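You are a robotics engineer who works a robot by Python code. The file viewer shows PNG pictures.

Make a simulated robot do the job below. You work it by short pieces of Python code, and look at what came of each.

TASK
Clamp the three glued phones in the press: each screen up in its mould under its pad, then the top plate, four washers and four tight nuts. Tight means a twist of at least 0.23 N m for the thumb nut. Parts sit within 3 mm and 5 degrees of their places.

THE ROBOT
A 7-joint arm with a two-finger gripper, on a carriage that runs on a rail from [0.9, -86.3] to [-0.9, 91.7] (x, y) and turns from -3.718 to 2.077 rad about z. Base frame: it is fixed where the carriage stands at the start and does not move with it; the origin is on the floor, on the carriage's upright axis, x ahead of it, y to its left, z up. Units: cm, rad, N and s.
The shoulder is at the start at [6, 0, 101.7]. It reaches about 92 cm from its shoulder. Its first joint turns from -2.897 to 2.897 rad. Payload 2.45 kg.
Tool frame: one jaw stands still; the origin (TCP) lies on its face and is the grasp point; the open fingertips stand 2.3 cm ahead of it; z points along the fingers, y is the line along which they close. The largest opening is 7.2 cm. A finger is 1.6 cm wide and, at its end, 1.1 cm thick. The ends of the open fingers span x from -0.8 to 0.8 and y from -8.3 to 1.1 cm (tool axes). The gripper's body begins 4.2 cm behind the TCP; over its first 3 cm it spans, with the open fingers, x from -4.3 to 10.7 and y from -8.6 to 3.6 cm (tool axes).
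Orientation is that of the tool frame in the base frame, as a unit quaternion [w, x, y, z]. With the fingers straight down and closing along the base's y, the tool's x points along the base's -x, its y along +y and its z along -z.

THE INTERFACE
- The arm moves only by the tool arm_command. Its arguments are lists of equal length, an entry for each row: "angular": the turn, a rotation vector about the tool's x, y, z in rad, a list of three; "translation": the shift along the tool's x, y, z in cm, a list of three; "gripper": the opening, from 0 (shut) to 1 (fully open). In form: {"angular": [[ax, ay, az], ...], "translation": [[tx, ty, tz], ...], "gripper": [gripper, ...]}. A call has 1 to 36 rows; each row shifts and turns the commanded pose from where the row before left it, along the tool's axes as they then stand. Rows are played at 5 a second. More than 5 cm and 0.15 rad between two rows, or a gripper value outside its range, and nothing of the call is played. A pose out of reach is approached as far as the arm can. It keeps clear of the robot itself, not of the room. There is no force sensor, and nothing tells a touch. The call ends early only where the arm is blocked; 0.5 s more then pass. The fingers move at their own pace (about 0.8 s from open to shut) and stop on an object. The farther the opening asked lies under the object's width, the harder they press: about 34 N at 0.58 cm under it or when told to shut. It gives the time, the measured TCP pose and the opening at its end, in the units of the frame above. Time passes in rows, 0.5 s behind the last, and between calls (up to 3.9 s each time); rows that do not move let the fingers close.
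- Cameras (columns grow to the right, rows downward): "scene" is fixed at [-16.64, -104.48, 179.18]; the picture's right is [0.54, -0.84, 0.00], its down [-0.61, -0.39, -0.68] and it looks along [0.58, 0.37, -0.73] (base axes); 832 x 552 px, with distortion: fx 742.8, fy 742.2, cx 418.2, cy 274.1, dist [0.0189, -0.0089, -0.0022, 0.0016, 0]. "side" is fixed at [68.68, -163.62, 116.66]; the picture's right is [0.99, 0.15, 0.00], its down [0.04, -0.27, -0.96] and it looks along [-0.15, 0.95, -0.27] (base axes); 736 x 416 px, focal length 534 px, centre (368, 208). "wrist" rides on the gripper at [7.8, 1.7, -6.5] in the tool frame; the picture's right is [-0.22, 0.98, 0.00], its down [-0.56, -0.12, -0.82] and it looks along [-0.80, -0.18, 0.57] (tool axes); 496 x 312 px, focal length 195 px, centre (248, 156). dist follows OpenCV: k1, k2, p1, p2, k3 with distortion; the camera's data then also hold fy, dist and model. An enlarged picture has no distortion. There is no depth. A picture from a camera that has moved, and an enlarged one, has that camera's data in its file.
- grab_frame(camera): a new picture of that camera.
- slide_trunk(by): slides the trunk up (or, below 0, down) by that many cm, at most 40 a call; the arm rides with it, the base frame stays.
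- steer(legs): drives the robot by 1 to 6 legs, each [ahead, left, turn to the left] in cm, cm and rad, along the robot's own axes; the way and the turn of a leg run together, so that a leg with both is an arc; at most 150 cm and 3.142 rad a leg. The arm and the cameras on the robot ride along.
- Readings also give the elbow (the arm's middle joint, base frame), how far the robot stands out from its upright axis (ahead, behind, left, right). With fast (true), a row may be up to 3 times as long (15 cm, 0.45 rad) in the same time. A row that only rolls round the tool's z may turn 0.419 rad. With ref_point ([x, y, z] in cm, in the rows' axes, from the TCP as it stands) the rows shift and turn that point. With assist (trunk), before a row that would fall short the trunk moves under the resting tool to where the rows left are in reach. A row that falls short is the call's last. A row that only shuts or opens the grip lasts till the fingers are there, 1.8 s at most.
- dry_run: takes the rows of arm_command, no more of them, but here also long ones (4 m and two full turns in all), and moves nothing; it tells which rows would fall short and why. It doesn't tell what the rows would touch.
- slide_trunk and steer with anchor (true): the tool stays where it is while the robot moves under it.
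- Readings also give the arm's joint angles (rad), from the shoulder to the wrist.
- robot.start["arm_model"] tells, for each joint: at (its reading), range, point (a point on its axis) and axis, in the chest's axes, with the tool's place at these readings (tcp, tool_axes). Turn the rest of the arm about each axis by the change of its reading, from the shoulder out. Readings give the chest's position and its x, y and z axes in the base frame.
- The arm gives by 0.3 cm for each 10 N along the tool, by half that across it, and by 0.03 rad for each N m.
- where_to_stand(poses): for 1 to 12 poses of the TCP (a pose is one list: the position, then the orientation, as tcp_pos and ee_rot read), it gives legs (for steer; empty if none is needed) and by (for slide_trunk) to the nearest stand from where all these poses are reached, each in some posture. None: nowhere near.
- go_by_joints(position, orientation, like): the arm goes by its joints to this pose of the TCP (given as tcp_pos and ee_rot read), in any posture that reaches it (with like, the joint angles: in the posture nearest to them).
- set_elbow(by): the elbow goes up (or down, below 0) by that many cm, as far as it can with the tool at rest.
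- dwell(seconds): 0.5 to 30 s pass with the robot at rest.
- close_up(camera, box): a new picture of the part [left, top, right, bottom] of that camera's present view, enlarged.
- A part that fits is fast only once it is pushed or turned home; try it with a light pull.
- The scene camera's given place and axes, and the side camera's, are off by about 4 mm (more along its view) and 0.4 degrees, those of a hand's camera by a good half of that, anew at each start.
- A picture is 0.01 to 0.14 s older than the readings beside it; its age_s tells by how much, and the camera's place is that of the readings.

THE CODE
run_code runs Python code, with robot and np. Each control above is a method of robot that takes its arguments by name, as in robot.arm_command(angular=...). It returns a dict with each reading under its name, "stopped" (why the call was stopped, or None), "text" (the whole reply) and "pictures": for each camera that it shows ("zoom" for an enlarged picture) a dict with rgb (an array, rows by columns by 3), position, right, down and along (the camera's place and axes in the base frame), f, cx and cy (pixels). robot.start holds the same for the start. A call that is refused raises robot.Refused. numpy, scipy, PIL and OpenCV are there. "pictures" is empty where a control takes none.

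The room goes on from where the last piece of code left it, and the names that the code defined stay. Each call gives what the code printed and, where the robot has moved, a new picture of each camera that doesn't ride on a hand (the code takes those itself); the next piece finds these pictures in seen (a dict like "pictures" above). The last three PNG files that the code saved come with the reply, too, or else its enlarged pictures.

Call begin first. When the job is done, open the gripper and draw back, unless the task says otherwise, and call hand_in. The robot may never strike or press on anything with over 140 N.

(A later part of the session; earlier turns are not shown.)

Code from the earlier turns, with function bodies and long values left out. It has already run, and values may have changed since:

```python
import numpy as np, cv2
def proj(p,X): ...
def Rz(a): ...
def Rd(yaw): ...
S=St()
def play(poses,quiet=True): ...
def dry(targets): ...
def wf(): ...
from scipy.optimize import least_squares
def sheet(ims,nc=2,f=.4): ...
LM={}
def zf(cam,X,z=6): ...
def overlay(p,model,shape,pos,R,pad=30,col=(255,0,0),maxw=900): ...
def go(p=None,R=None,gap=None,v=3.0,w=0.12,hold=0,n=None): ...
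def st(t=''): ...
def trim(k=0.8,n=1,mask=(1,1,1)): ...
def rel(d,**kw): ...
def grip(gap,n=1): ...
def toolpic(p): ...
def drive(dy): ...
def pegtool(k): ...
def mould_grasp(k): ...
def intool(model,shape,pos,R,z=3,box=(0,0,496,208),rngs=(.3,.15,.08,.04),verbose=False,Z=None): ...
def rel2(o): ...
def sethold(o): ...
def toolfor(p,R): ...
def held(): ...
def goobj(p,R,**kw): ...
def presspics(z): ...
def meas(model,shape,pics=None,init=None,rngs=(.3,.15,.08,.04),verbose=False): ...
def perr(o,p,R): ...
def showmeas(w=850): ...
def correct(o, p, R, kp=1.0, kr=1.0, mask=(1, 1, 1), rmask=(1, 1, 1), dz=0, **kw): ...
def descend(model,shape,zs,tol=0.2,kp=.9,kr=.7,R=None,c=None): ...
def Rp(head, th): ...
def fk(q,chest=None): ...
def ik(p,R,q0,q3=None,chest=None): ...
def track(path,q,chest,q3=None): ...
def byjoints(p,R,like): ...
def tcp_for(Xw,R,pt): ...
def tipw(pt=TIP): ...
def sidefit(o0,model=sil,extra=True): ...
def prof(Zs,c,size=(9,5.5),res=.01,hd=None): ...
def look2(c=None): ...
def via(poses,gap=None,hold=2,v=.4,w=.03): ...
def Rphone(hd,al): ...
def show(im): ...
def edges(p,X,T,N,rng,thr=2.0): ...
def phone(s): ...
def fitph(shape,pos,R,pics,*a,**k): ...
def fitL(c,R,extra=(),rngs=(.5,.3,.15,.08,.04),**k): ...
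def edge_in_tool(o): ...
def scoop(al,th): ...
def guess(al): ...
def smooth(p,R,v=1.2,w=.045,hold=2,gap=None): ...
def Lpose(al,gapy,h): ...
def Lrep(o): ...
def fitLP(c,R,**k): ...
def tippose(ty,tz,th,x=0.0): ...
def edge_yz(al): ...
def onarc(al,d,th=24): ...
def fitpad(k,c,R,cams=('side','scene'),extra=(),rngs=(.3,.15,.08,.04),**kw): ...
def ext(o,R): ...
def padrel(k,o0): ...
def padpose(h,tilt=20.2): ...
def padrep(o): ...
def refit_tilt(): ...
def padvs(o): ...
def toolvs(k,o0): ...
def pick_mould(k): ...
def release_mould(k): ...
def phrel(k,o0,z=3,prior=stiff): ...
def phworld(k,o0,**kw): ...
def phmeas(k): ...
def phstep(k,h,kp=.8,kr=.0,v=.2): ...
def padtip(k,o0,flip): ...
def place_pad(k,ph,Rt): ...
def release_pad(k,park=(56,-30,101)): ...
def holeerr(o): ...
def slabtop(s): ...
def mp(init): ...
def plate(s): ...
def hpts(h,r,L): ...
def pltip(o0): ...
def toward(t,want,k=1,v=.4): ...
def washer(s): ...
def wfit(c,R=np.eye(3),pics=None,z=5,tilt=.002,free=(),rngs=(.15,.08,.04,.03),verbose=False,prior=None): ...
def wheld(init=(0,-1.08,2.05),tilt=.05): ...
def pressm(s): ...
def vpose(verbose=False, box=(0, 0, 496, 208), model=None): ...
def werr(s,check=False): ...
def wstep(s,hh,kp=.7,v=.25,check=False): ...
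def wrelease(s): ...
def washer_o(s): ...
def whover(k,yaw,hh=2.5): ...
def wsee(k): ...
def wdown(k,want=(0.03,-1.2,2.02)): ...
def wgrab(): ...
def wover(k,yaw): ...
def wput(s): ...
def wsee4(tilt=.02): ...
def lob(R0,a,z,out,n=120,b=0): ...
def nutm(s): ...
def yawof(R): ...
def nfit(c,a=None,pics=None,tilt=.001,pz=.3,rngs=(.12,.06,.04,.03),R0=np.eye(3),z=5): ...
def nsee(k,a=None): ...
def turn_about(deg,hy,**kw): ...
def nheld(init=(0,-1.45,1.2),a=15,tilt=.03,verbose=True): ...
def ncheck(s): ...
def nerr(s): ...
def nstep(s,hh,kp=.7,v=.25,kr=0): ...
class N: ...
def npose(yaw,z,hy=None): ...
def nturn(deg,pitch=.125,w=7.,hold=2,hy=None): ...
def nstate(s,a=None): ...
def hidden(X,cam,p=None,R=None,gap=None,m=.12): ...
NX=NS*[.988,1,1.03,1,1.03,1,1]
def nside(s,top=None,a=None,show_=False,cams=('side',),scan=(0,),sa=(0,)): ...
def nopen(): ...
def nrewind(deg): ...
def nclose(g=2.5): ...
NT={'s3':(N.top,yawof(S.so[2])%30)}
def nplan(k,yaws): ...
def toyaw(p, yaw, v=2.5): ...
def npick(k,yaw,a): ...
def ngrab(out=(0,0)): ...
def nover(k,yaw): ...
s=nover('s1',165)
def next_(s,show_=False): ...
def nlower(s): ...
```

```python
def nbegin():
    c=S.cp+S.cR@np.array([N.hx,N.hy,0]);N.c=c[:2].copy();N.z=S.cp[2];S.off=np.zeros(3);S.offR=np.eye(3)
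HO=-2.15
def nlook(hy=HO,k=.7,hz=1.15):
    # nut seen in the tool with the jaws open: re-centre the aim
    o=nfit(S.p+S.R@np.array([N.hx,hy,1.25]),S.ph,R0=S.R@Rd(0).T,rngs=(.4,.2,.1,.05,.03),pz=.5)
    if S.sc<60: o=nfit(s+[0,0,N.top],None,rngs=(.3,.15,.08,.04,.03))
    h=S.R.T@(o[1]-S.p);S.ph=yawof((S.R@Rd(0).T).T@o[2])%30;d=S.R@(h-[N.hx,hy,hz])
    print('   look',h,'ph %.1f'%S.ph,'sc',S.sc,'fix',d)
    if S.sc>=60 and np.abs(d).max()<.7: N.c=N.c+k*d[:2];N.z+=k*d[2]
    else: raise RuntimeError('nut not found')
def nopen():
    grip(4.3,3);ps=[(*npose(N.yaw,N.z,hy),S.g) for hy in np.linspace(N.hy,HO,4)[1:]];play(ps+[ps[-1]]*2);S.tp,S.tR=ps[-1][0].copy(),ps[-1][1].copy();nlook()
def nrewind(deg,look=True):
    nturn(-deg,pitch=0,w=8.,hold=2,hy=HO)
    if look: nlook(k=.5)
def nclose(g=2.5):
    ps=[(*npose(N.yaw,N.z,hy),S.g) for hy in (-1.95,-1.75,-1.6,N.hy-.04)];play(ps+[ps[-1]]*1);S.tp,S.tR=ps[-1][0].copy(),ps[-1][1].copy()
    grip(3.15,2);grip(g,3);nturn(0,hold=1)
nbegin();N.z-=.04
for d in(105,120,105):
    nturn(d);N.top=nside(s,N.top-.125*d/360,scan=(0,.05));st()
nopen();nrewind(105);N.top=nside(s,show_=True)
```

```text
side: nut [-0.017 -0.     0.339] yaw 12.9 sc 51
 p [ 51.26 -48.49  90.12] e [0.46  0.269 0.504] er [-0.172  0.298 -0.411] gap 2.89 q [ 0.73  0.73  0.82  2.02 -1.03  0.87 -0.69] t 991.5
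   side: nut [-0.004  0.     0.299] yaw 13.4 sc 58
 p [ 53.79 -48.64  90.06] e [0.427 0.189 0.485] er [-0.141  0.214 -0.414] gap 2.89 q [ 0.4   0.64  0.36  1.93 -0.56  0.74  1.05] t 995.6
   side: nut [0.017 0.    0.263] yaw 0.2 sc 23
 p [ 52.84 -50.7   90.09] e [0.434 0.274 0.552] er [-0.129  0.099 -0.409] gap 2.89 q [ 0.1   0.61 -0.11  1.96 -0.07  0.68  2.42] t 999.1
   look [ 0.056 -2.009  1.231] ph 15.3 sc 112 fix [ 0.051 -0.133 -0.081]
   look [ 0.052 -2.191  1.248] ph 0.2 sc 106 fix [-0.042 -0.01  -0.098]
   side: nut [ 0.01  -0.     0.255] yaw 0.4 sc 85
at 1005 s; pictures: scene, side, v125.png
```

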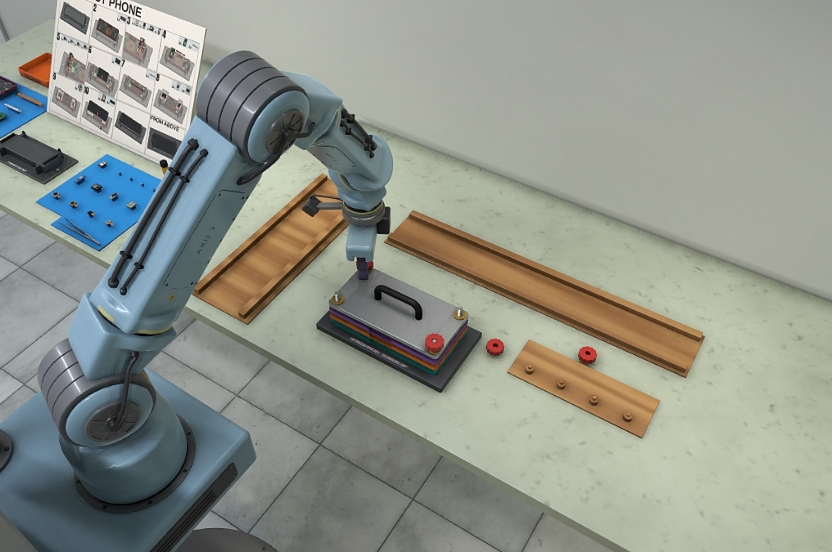

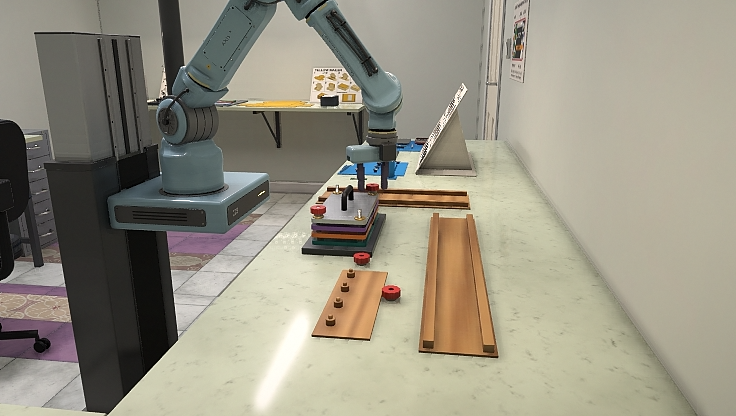

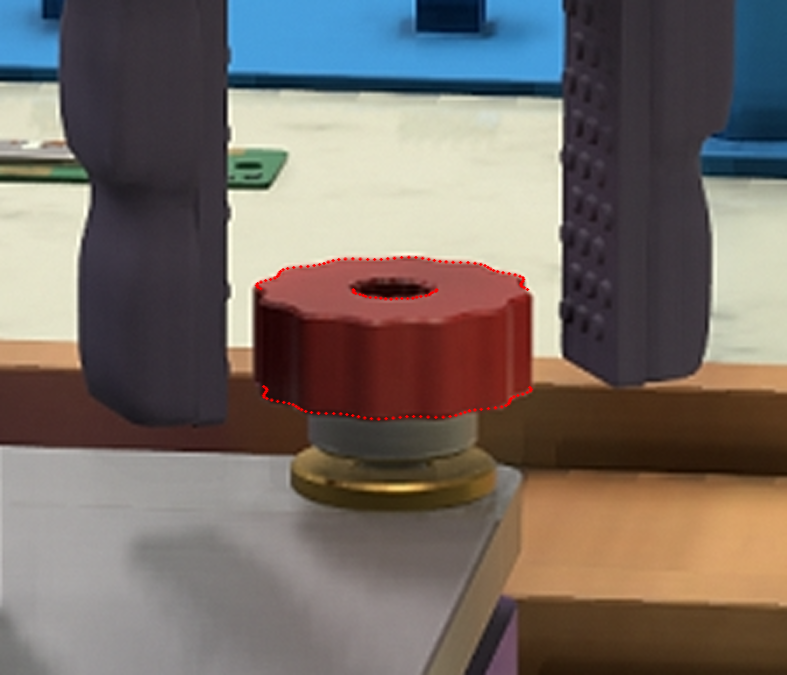

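```python
def nrewind(deg,look=True):
    nturn(-deg,pitch=0,w=8.,hold=2,hy=HO);S.ph=(S.ph-deg)%30
    if look: nlook(k=.5)
def nrun(s,ytop,target=.075):
    while True:
        need=(N.top-target)/.125*360
        if need<25: break
        d=min(330,30*round(need/30));y_end=ytop-330 if d>210 else -60
        y0=min(ytop,y_end+d);y0+=(S.ph-(y0-N.yaw)-15+15)%30-15
        if y0>ytop+5: y0-=30
        nrewind(y0-N.yaw);nclose();o,h=nheld(S.h[0],S.ph)
        k=int(np.ceil(d/170))
        for i in range(k): nturn(d/k)
        top=N.top-.125*d/360;nopen()
        if abs(N.yaw+70)>30: nrewind(-60-N.yaw)
        N.top=nside(s,top);print('expected %.3f'%top)
        if abs(N.top-top)>.04: print('unexpected');break
    nside(s,show_=True)
def nleave(k):
    NT[k]=(N.top,yawof(S.so[2])%30);rel((0,0,2.5),v=.6);rel((0,0,7),v=2,hold=2)
    S.tp=S.tp+(S.p-S.tp);S.off=S.cp-S.tp;S.tR=Rd(N.yaw);trim(.6);st()
nrun(s,165);nleave('s1')
```

```text
look [ 0.07  -2.143  1.157] ph 15.2 sc 109 fix [ 0.027 -0.014 -0.007]
nut in tool [-0.004 -1.467  1.164] tilt [-0.08  0.35] phase 15.18 gap 2.89 sc 80
   look [ 0.156 -2.138  1.311] ph 16.3 sc 106 fix [ 0.115  0.018 -0.161]
   look [ 0.075 -2.3    1.14 ] ph 1.3 sc 101 fix [-0.147 -0.044  0.011]
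   side: nut [ 0.009 -0.     0.139] yaw 1.9 sc 80
expected 0.140
   look [ 0.029 -2.231  1.17 ] ph 14.9 sc 109 fix [ 0.075  0.032 -0.02 ]
nut in tool [ 0.085 -1.466  1.184] tilt [-0.28  0.28] phase 14.97 gap 2.87 sc 80
   look [ 0.014 -2.15   1.194] ph 15.8 sc 107 fix [ 0.007 -0.025 -0.044]
   side: nut [-0.002 -0.     0.08 ] yaw 1.3 sc 82
expected 0.077
   side: nut [-0.002 -0.     0.08 ] yaw 1.3 sc 83
 p [ 54.69 -48.77  99.41] e [ 0.02 -0.01  0.  ] er [ 0.     0.    -0.158] gap 4.28 q [ 0.41  0.5   0.38  1.82 -0.51  1.01  1.1 ] t 1050.6
at 1051 s; pictures: scene, side, v126.png
```

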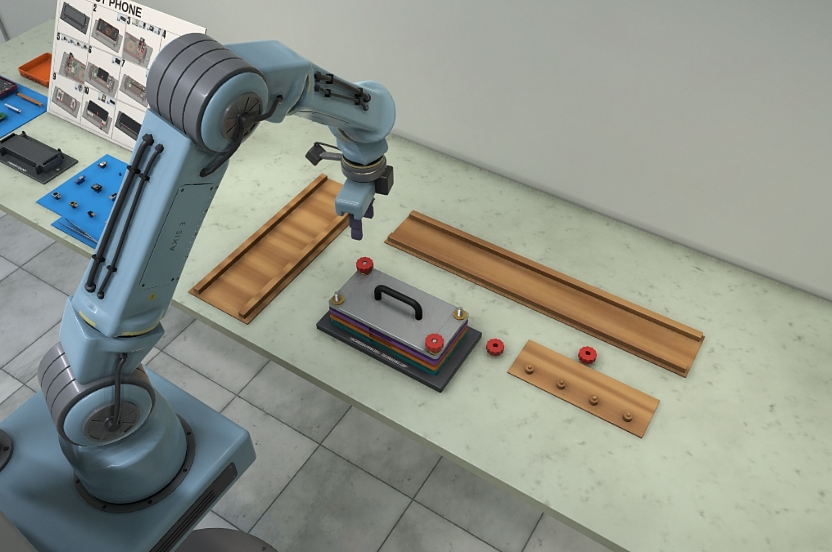

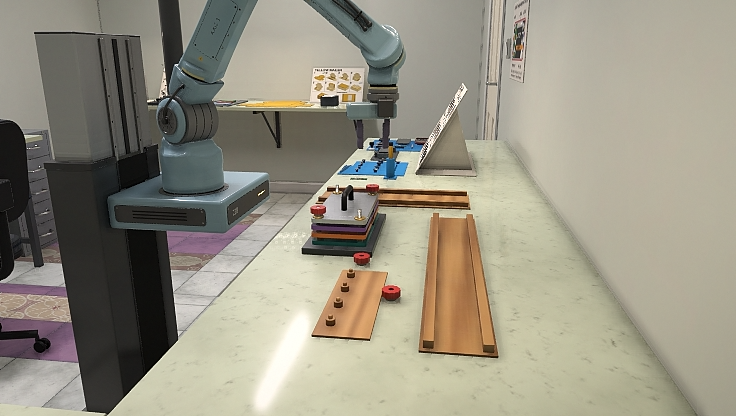

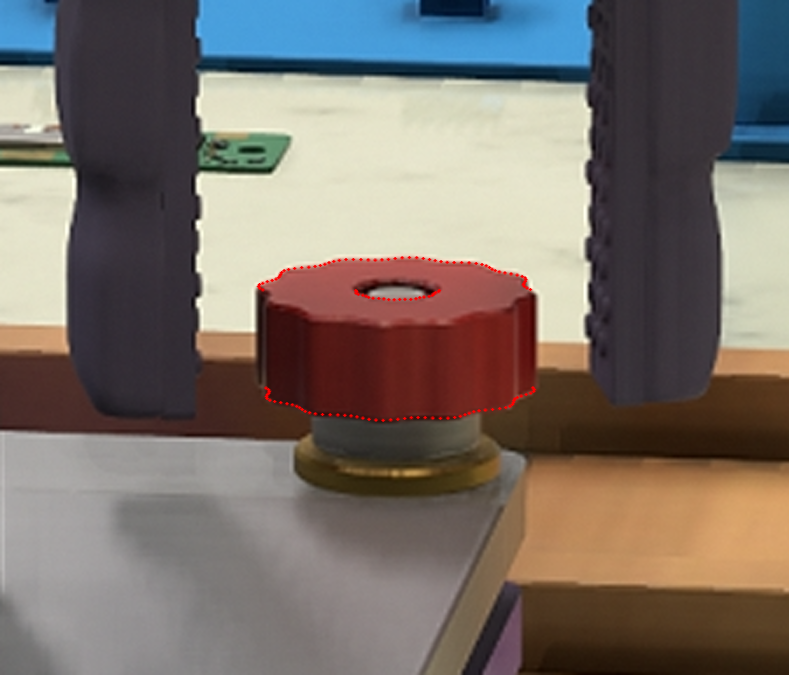

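```python
LM['n1'][0]=LM['s1'][0]+[0,0,.08]
LM['n3'][0]=np.array([54.075,-74.443,81.7]);LM['n4'][0]=np.array([60.922,-88.0,81.7])
nplan('n3',[-106.6,-76.6,103.4]);nplan('n4',[10,-20,-170,-200,0,5])
t=npick('n3',-106.6,-1.6)
```

```text
[(-106.6, 1.34, 'plate:body'), (-76.6, 0.98, 's2:cam'), (103.4, 1.25, 'plate:box')]
[(10, 0.71, 'board:fix'), (-20, 0.3, 'board:mov'), (-170, 0.65, 'board:mov'), (-200, 0.32, 'board:fix'), (0, 1.14, 'board:mov'), (5, 0.96, 'board:fix')]
 p [ 55.6  -75.08  86.07] e [-0.296 -0.094 -0.03 ] er [-0.16   0.023 -0.233] gap 3.76 q [ 0.69  0.89  0.18  1.48 -0.44  0.92  1.18] t 1058.3
nut in tool [ 0.137 -1.768  4.447] lobe -1.87 off flats -0.04 sc 114 world z 81.62
nut in tool [-0.063 -2.073  2.53 ] lobe -1.81 off flats 0.02 sc 122 world z 81.77
nut in tool [ 0.081 -1.837  1.227] lobe -1.8 off flats 0.04 sc 109 world z 81.64
nut in tool [ 0.109 -1.569  1.214] lobe -1.72 off flats 0.11 sc 98 world z 81.63
at 1062 s; pictures: scene, side, v127.png
```

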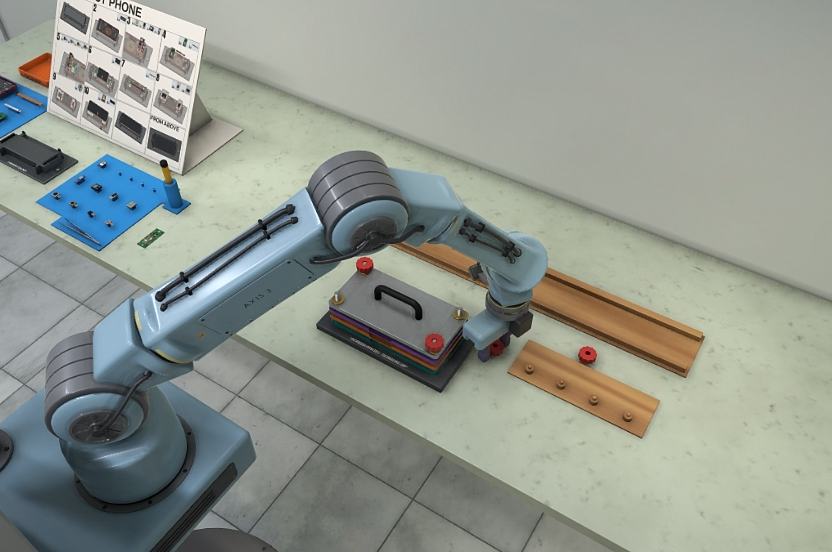

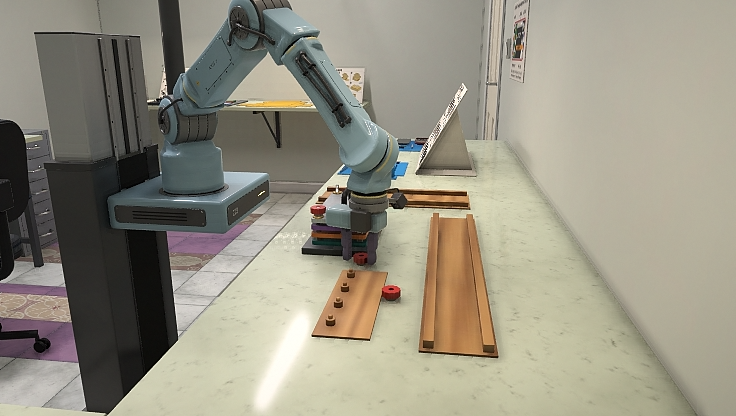

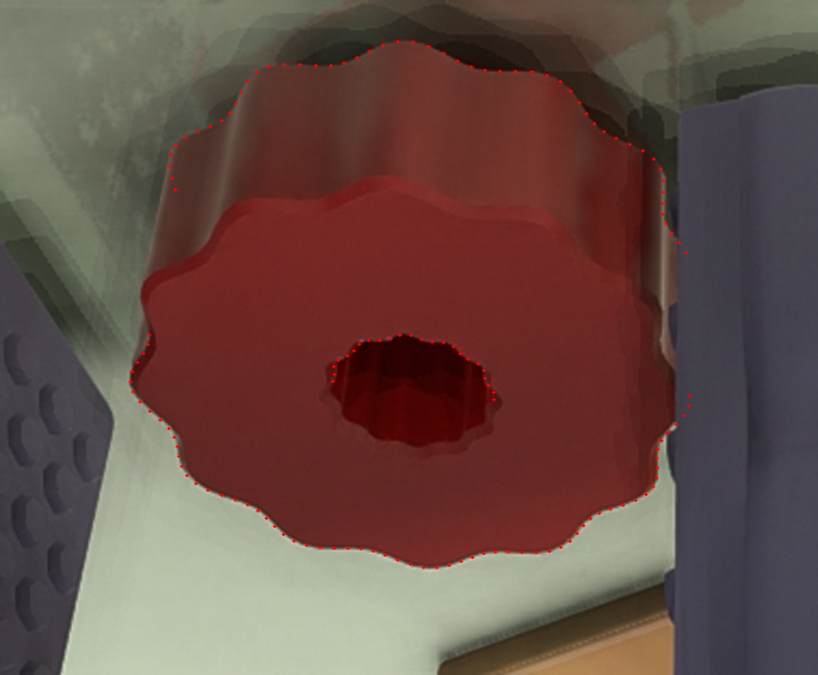

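```python
h=ngrab((0,-.5))
s=nover('s2',150)
```

```text
[3.19, 2.85]
nut in tool [ 0.106 -1.468  1.206] tilt [-0.34  0.08] phase 14.80 gap 2.85 sc 83
nut in tool [ 0.097 -1.472  1.215] tilt [-0.31  0.11] phase 14.84 gap 2.85 sc 83
 p [ 51.89 -69.39  93.99] e [ 0.023 -0.034 -0.027] er [-0.051  0.251 -0.269] gap 2.85 q [ 1.16  0.89  1.01  1.71 -1.2   1.25 -2.81] t 1080.0
every row is in reach
  hub vs stud [-0.089  0.024  2.473] tilt [ 0.27 -0.1 ] yaw err -0.35
  hub vs stud [-0.007  0.032  1.222] tilt [-0.19 -0.01] yaw err -0.02
  hub vs stud [-0.021  0.014  0.571] tilt [-0.26  0.05] yaw err -0.00
  hub vs stud [-0.011 -0.003  0.298] tilt [-0.27  0.06] yaw err -0.01
vision [-0.019 -0.001  1.996] ext-vision (tool axes) [ 0.07   0.025 -0.043] reading [-0.068  0.054 -0.01 ]
at 1084 s; pictures: scene, side, v128.png, v129.png
```

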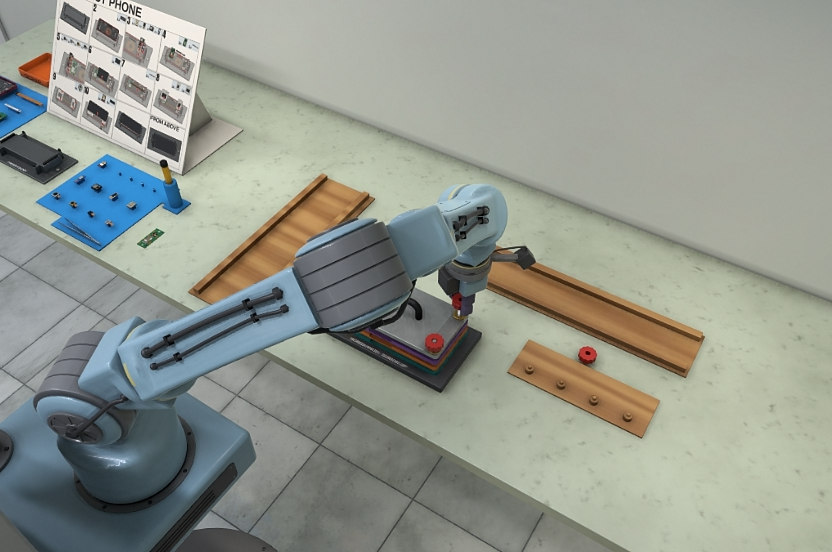

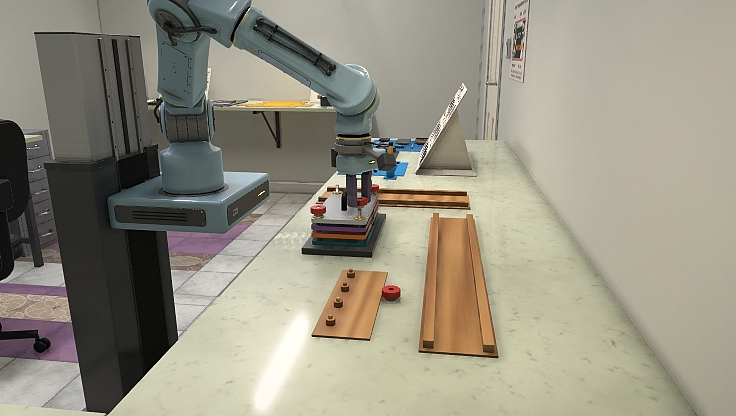

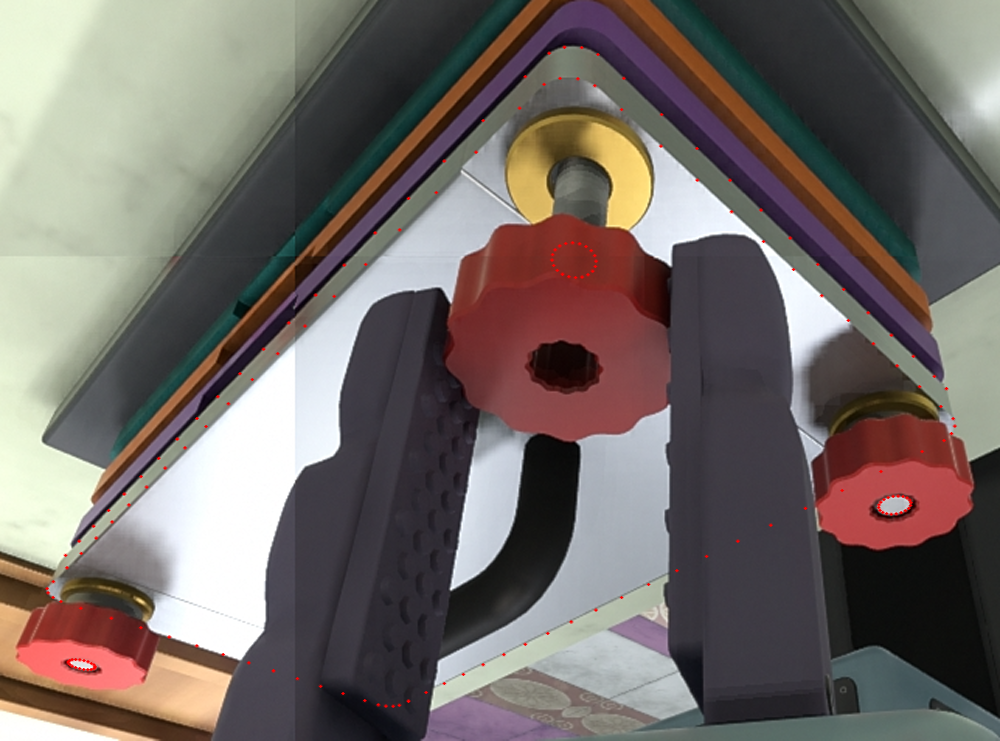

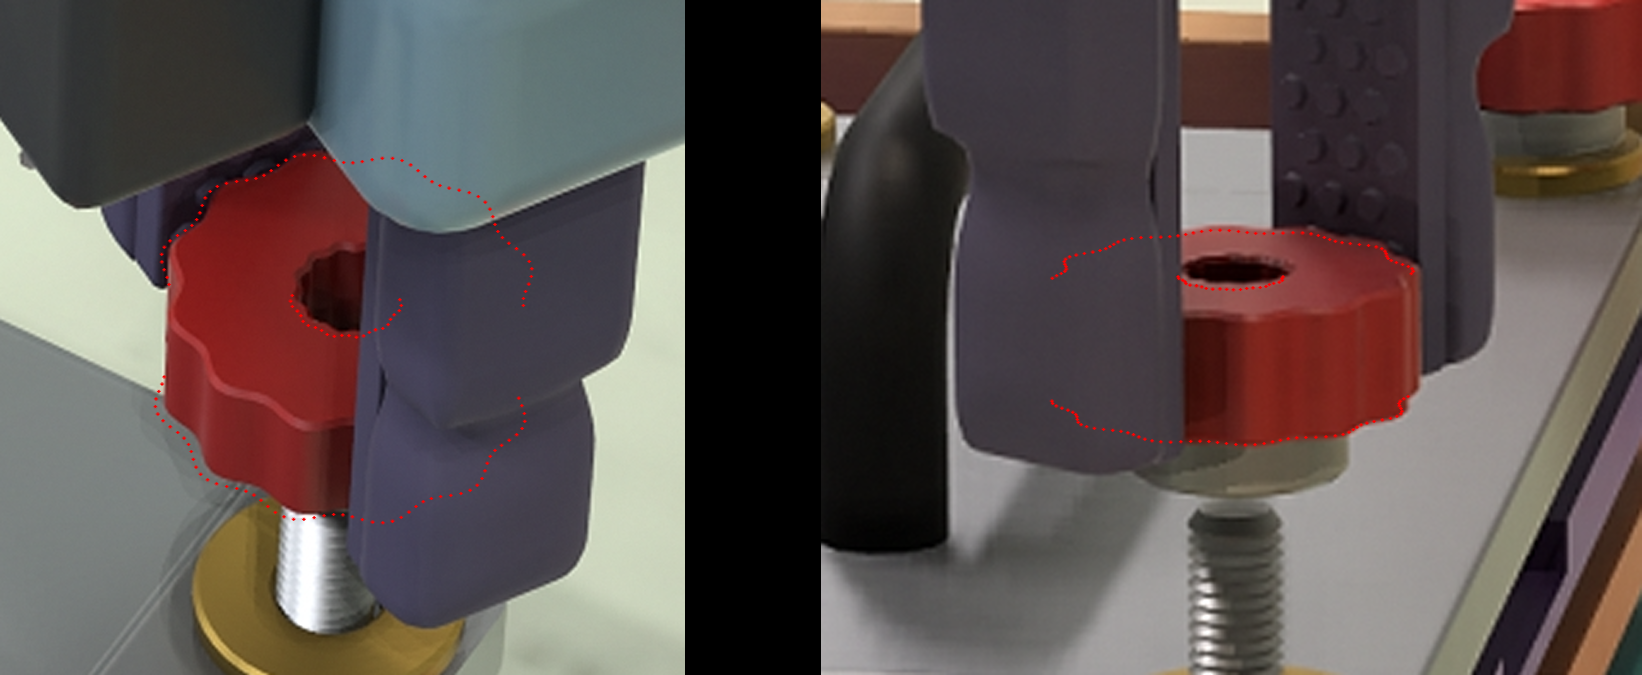

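```python
e=nlower(s)
def nfirst(s):
    N.hx=S.h[0][0];nbegin();N.z-=.04
    for d in(N.yaw-60,120,330-120-(N.yaw-60)):
        nturn(d);N.top=nside(s,N.top-.125*d/360,scan=(0,.05))
    N.hx=.04;nopen();nrewind(-60-N.yaw);N.top=nside(s,show_=True)
if -1.45<e[2]<-1.2: nfirst(s)
```

```text
ext hub vs stud [ 0.042 -0.028  0.347] ext-read [-0.01   0.033  0.045] n [26, 46] inl 53
  ext hub vs stud [ 0.042 -0.047 -0.116] ext-read [ 0.091 -0.036  0.072] n [26, 48] inl 49
cmd -0.05
  ext hub vs stud [ 0.032 -0.023 -0.345] ext-read [-0.05  -0.062 -0.007] n [26, 48] inl 51
cmd -0.3
  ext hub vs stud [ 0.024 -0.026 -0.558] ext-read [0.033 0.014 0.1  ] n [25, 48] inl 50
cmd -0.6
  ext hub vs stud [ 0.021 -0.021 -0.864] ext-read [-0.06  -0.01   0.024] n [26, 47] inl 47
cmd -0.9
  ext hub vs stud [-0.02  -0.012 -1.109] ext-read [-0.051 -0.011 -0.041] n [25, 46] inl 46
cmd -1.15
  ext hub vs stud [ 0.008  0.032 -1.295] ext-read [-0.023  0.053 -0.007] n [25, 48] inl 43
cmd -1.3
  ext hub vs stud [ 0.005  0.027 -1.296] ext-read [-0.026  0.047  0.002] n [25, 48] inl 46
cmd -1.42
nut in tool [ 0.1   -1.47   1.251] tilt [0.23 0.14] phase 14.26 gap 2.85 sc 82
  ext hub vs stud [ 0.004  0.025 -1.297] ext-read [-0.027  0.046  0.001] n [26, 47] inl 47
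   side: nut [-0.01  -0.     0.394] yaw 15.4 sc 53
   side: nut [ 0.01  -0.     0.356] yaw 14.8 sc 63
   side: nut [0.018 0.    0.309] yaw 14.0 sc 31
   look [ 0.084 -2.12   1.221] ph 14.0 sc 108 fix [ 0.045 -0.031 -0.071]
   look [ 0.036 -2.18   1.125] ph 13.6 sc 108 fix [-0.024 -0.018  0.025]
   side: nut [ 0.01 -0.    0.31] yaw 13.8 sc 103
at 1109 s; pictures: scene, side, v130.png, v131.png
```

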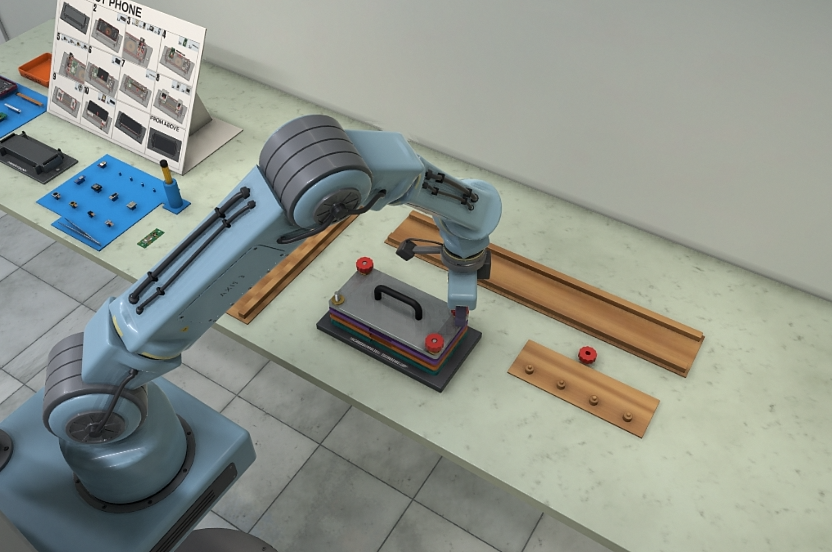

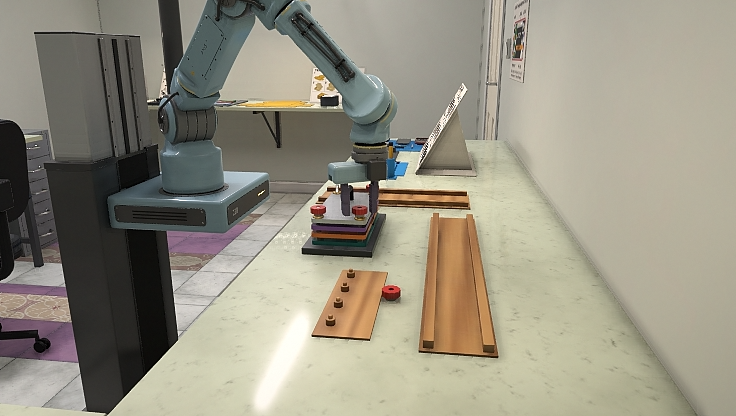

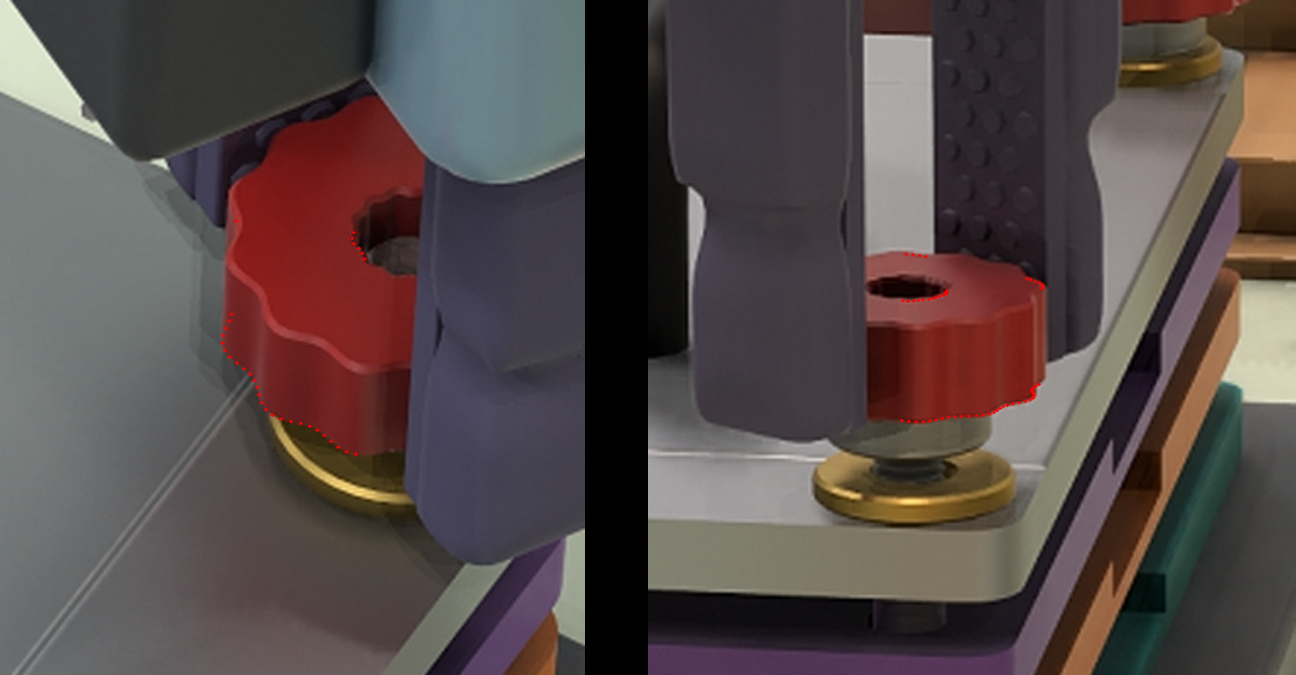

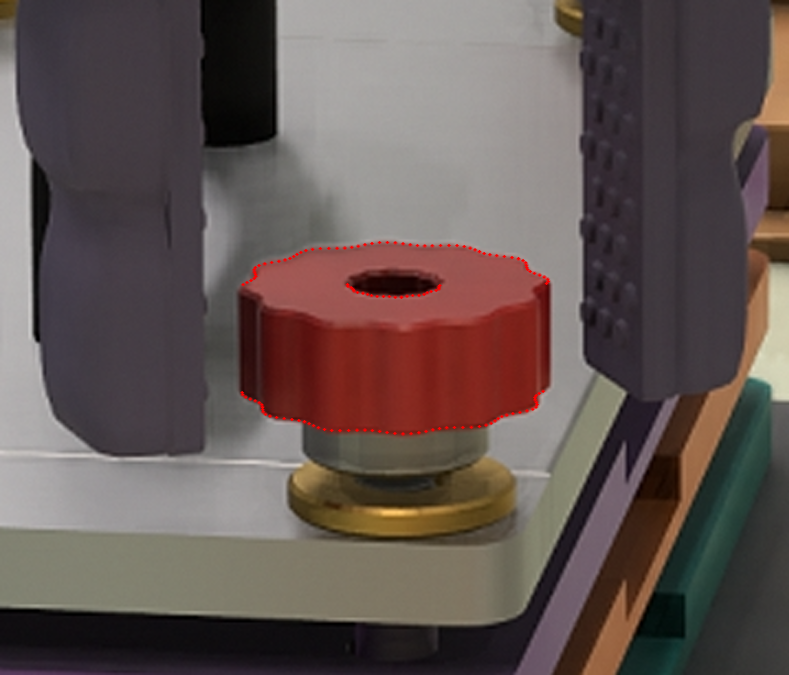

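```python
nrun(s,150);nleave('s2')
LM['n3'][0]=LM['s2'][0]+[0,0,.08]
drive(-14);S.tR=Rd(N.yaw)
t=npick('n4',9.5,-5)
```

```text
look [ 0.115 -2.108  1.137] ph 15.1 sc 108 fix [ 0.042 -0.075  0.013]
nut in tool [ 0.076 -1.472  1.143] tilt [0.03 0.21] phase 14.97 gap 2.89 sc 82
   look [ 0.092 -2.185  1.261] ph 15.7 sc 103 fix [ 0.053  0.034 -0.111]
   look [ 0.151 -2.17   1.215] ph 14.0 sc 108 fix [-0.073  0.085 -0.065]
   side: nut [ 0.011 -0.     0.196] yaw 13.9 sc 92
expected 0.196
   look [ 0.179 -2.096  1.225] ph 14.9 sc 111 fix [ 0.091 -0.118 -0.076]
nut in tool [ 0.082 -1.469  1.181] tilt [-0.13  0.11] phase 14.92 gap 2.88 sc 81
   look [ 0.119 -2.181  1.222] ph 16.0 sc 105 fix [ 0.08   0.029 -0.072]
   look [ 0.118 -2.2    1.206] ph 14.5 sc 104 fix [-0.082  0.042 -0.056]
   side: nut [ 0.011 -0.     0.082] yaw 14.5 sc 98
expected 0.081
   side: nut [ 0.011 -0.     0.082] yaw 14.5 sc 99
 p [ 54.53 -67.23  99.34] e [-0.02  0.    0.  ] er [-0.115 -0.198  0.411] gap 4.28 q [ 0.79  0.64  0.48  1.61 -0.65  1.14  0.52] t 1163.7
carriage [0.78, -55.74, -0.005] [0.54, -55.86, 101.98] None
 p [ 60.49 -86.19  86.19] e [-0.118 -0.064  0.09 ] er [-0.086 -0.352 -0.211] gap 3.77 q [ 0.84  1.03  0.61  1.36 -0.95  1.11 -0.55] t 1173.7
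nut in tool [-0.063 -1.903  4.522] lobe -5.15 off flats 0.56 sc 115 world z 81.67
nut in tool [ 0.118 -2.006  2.523] lobe -5.31 off flats 0.41 sc 114 world z 81.68
nut in tool [-0.089 -1.9    1.3  ] lobe -5.24 off flats 0.47 sc 104 world z 81.59
nut in tool [ 0.064 -1.542  1.119] lobe -5.21 off flats 0.5 sc 92 world z 81.66
at 1178 s; pictures: scene, side, v132.png, v133.png
```

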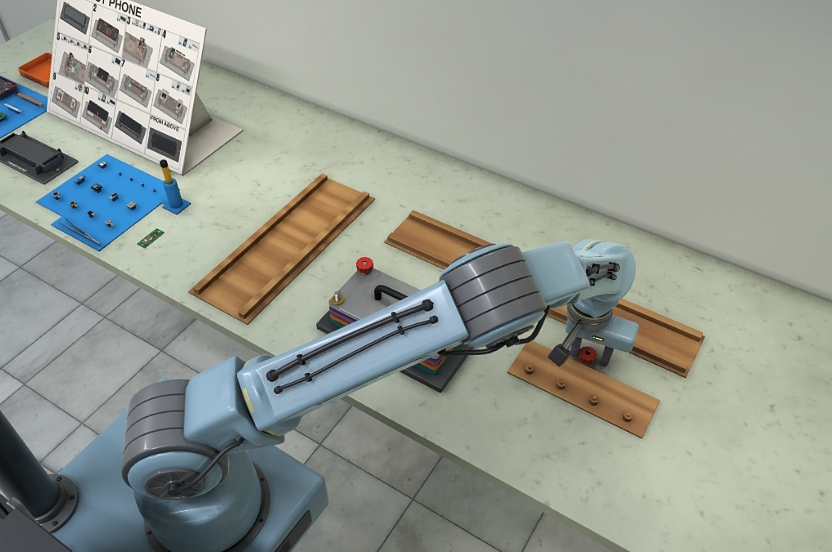

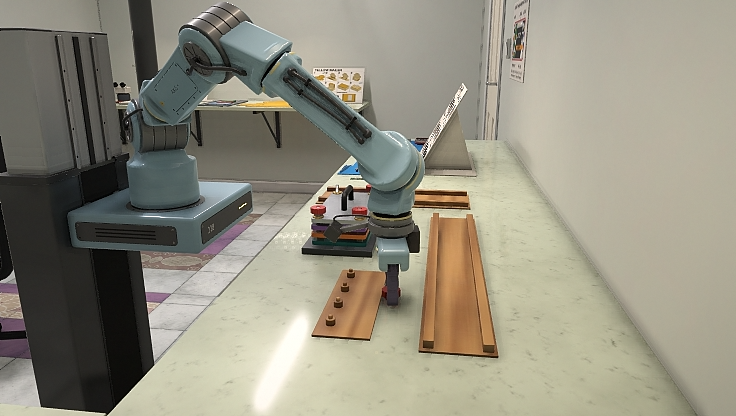

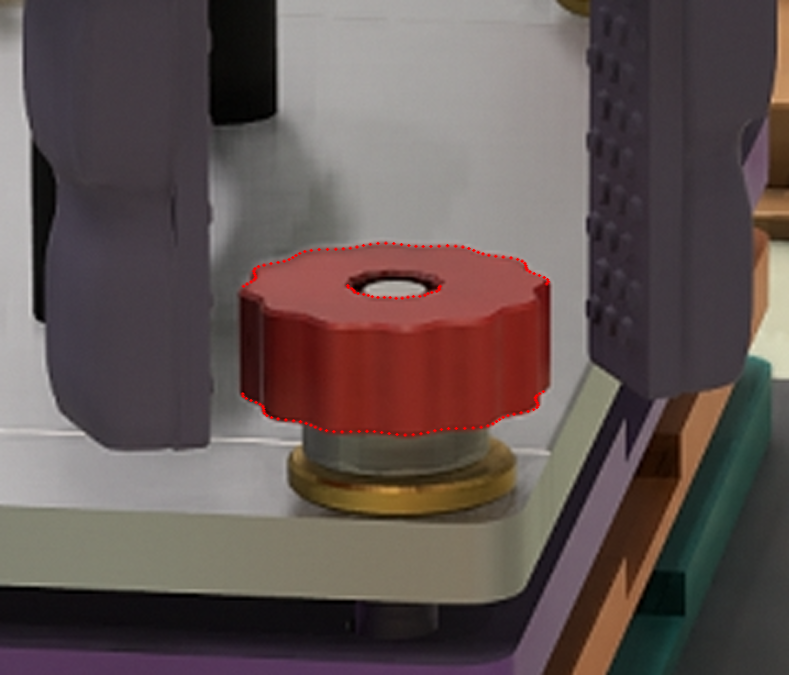

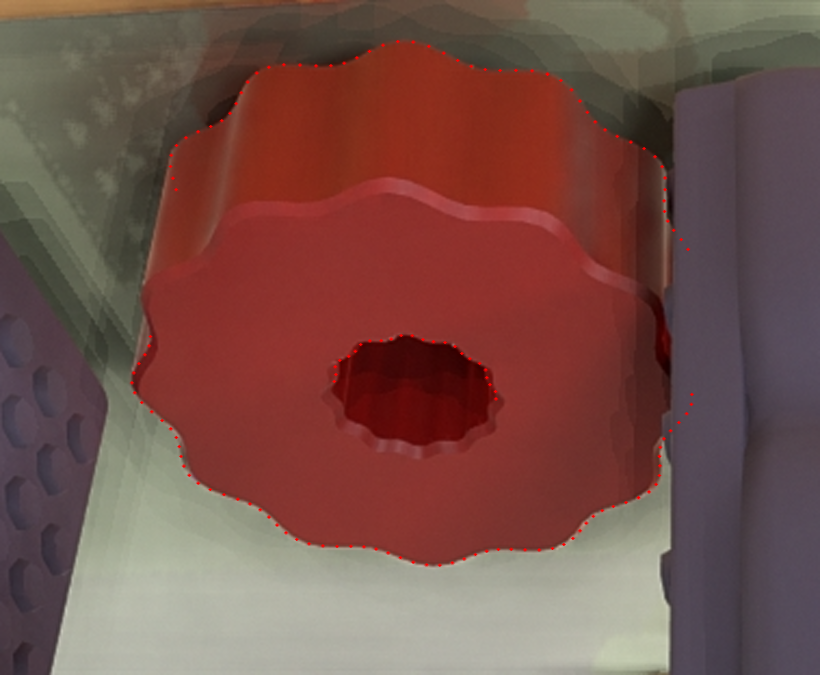

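```python
h=ngrab((0,0))
go(S.tp*[1,1,0]+[0,0,99],v=1.5,hold=1)
drive(14);S.tR=Rd(N.yaw)
s=LM['s0'][0];yaw=150
toyaw(toolfor(s+[0,0,8],Rz(yaw))[0],yaw);trim(.7)
goobj(s+[0,0,1.7+2.0],Rz(yaw),v=1,hold=2);st()
print(dry([toolfor(s+[0,0,1],Rz(a)) for a in np.arange(yaw,yaw-331,-30)]))
e=next_(s);e2=nerr(s)
for hh,kp in((1.0,.8),(.55,.5),(.25,.4)):
    rel(np.array([-kp*e[0],-kp*e[1],hh-e[2]]),v=.25,hold=2);e=next_(s,hh<.3)
e2=nerr(s)
```

```text
[3.18, 2.88]
nut in tool [ 0.063 -1.472  1.106] tilt [-0.43  0.17] phase 15.27 gap 2.88 sc 79
nut in tool [ 0.066 -1.469  1.102] tilt [-0.6  0. ] phase 15.46 gap 2.88 sc 83
carriage [0.27, -41.81, -0.002] [0.55, -41.77, 101.99] None
 p [ 43.7  -50.71  93.46] e [ 0.013 -0.044  0.057] er [ 0.081 -0.14   0.093] gap 2.88 q [ 1.09  0.7   1.15  2.24 -1.19  0.96 -2.18] t 1195.4
every row is in reach
  ext hub vs stud [-0.047 -0.047  2.012] ext-read [-0.065 -0.008 -0.048] n [25, 52] inl 47
  hub vs stud [ 0.088 -0.261  2.339] tilt [-0.25 -0.28] yaw err 0.08
  ext hub vs stud [-0.07   0.064  0.986] ext-read [-0.075 -0.009 -0.035] n [25, 52] inl 52
  ext hub vs stud [-0.054  0.072  0.603] ext-read [-0.092 -0.019  0.043] n [25, 52] inl 44
  ext hub vs stud [-0.003 -0.04   0.209] ext-read [-0.089  0.045  0.042] n [25, 51] inl 47
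  hub vs stud [ 0.091 -0.196  0.478] tilt [-0.05  0.08] yaw err 0.14
at 1199 s; pictures: scene, side, v134.png
```

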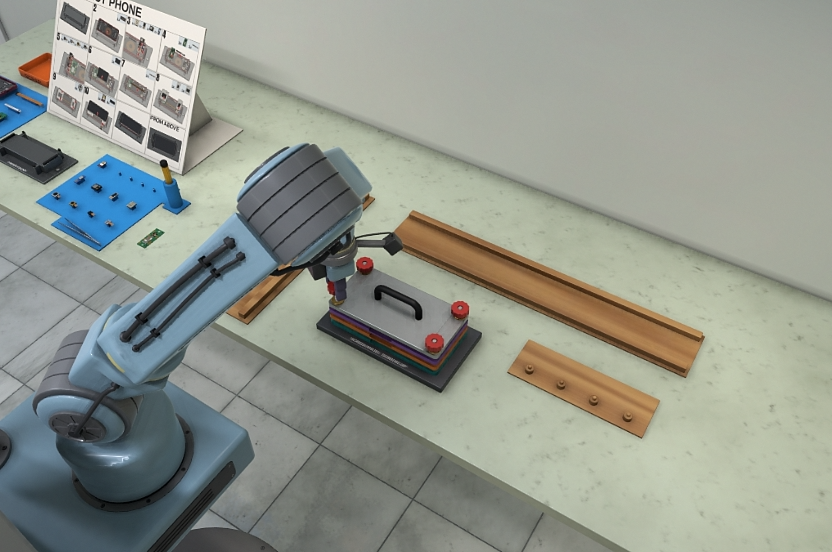

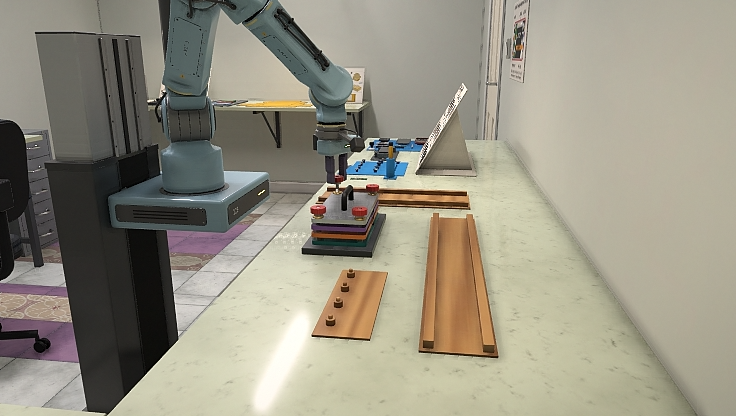

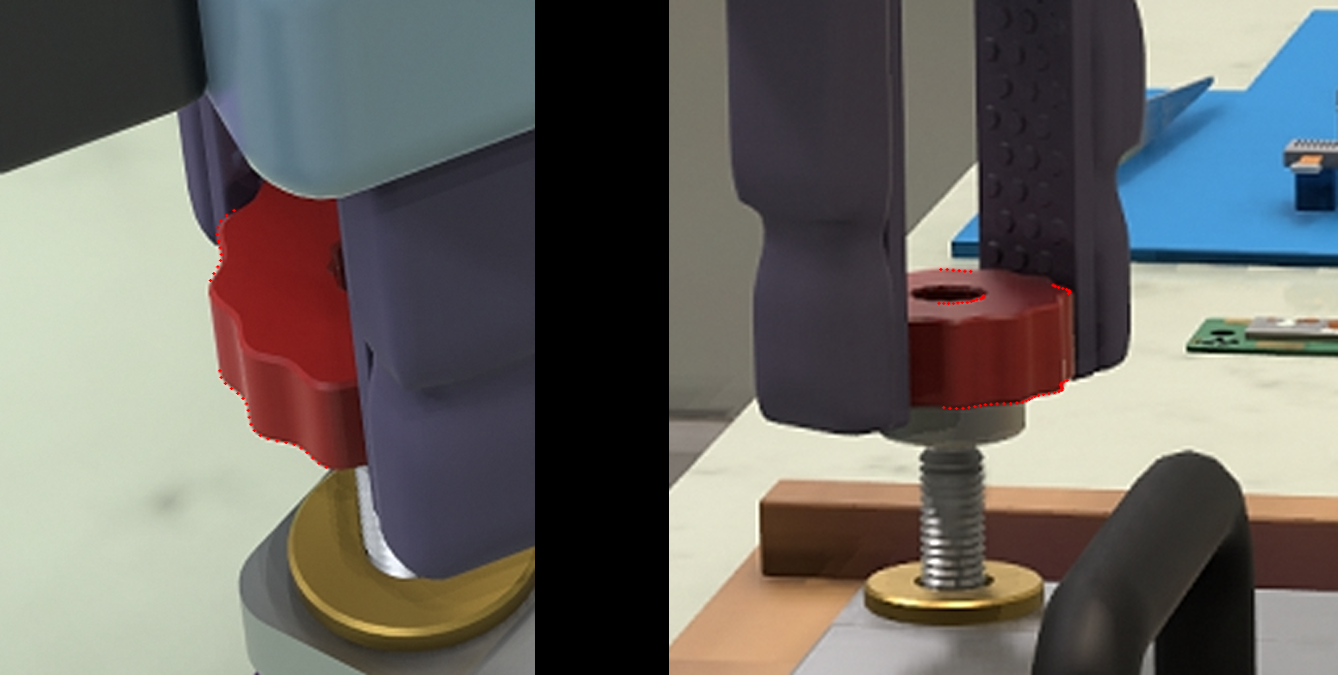

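```python
e=nlower(s)
if -1.45<e[2]<-1.2: nfirst(s)
```

```text
ext hub vs stud [-0.003 -0.039  0.209] ext-read [-0.089  0.045  0.042] n [25, 51] inl 48
  ext hub vs stud [ 0.005 -0.047  0.   ] ext-read [-0.07  0.04  0.02] n [24, 51] inl 51
cmd -0.05
  ext hub vs stud [ 0.013 -0.024 -0.222] ext-read [-0.045  0.095  0.017] n [24, 52] inl 49
cmd -0.3
  ext hub vs stud [-0.074  0.002 -0.567] ext-read [-0.032 -0.069 -0.007] n [25, 51] inl 50
cmd -0.6
  ext hub vs stud [-0.069 -0.01  -0.874] ext-read [ 0.063 -0.011  0.015] n [25, 52] inl 54
cmd -0.9
  ext hub vs stud [-0.03  -0.029 -1.024] ext-read [-0.18   0.027  0.046] n [24, 51] inl 50
cmd -1.15
  ext hub vs stud [-0.016 -0.002 -1.18 ] ext-read [ 0.008 -0.004 -0.011] n [25, 51] inl 48
cmd -1.3
  ext hub vs stud [-0.021  0.026 -1.336] ext-read [-0.101 -0.049 -0.006] n [25, 52] inl 46
cmd -1.42
nut in tool [ 0.056 -1.471  1.148] tilt [0.14 0.05] phase 15.74 gap 2.88 sc 82
  ext hub vs stud [-0.021  0.026 -1.336] ext-read [-0.101 -0.048 -0.006] n [25, 52] inl 47
   side: nut [0.011 0.    0.345] yaw 16.1 sc 56
   side: nut [-0.009  0.     0.303] yaw 16.7 sc 81
   side: nut [ 0.004 -0.     0.252] yaw 17.4 sc 22
   look [ 0.035 -2.095  1.159] ph 16.9 sc 110 fix [-0.006 -0.055 -0.009]
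   look [ 0.057 -2.162  1.268] ph 16.4 sc 107 fix [-0.019  0.007 -0.118]
   side: nut [0.007 0.    0.257] yaw 16.4 sc 88
at 1223 s; pictures: scene, side, v135.png, v136.png
```

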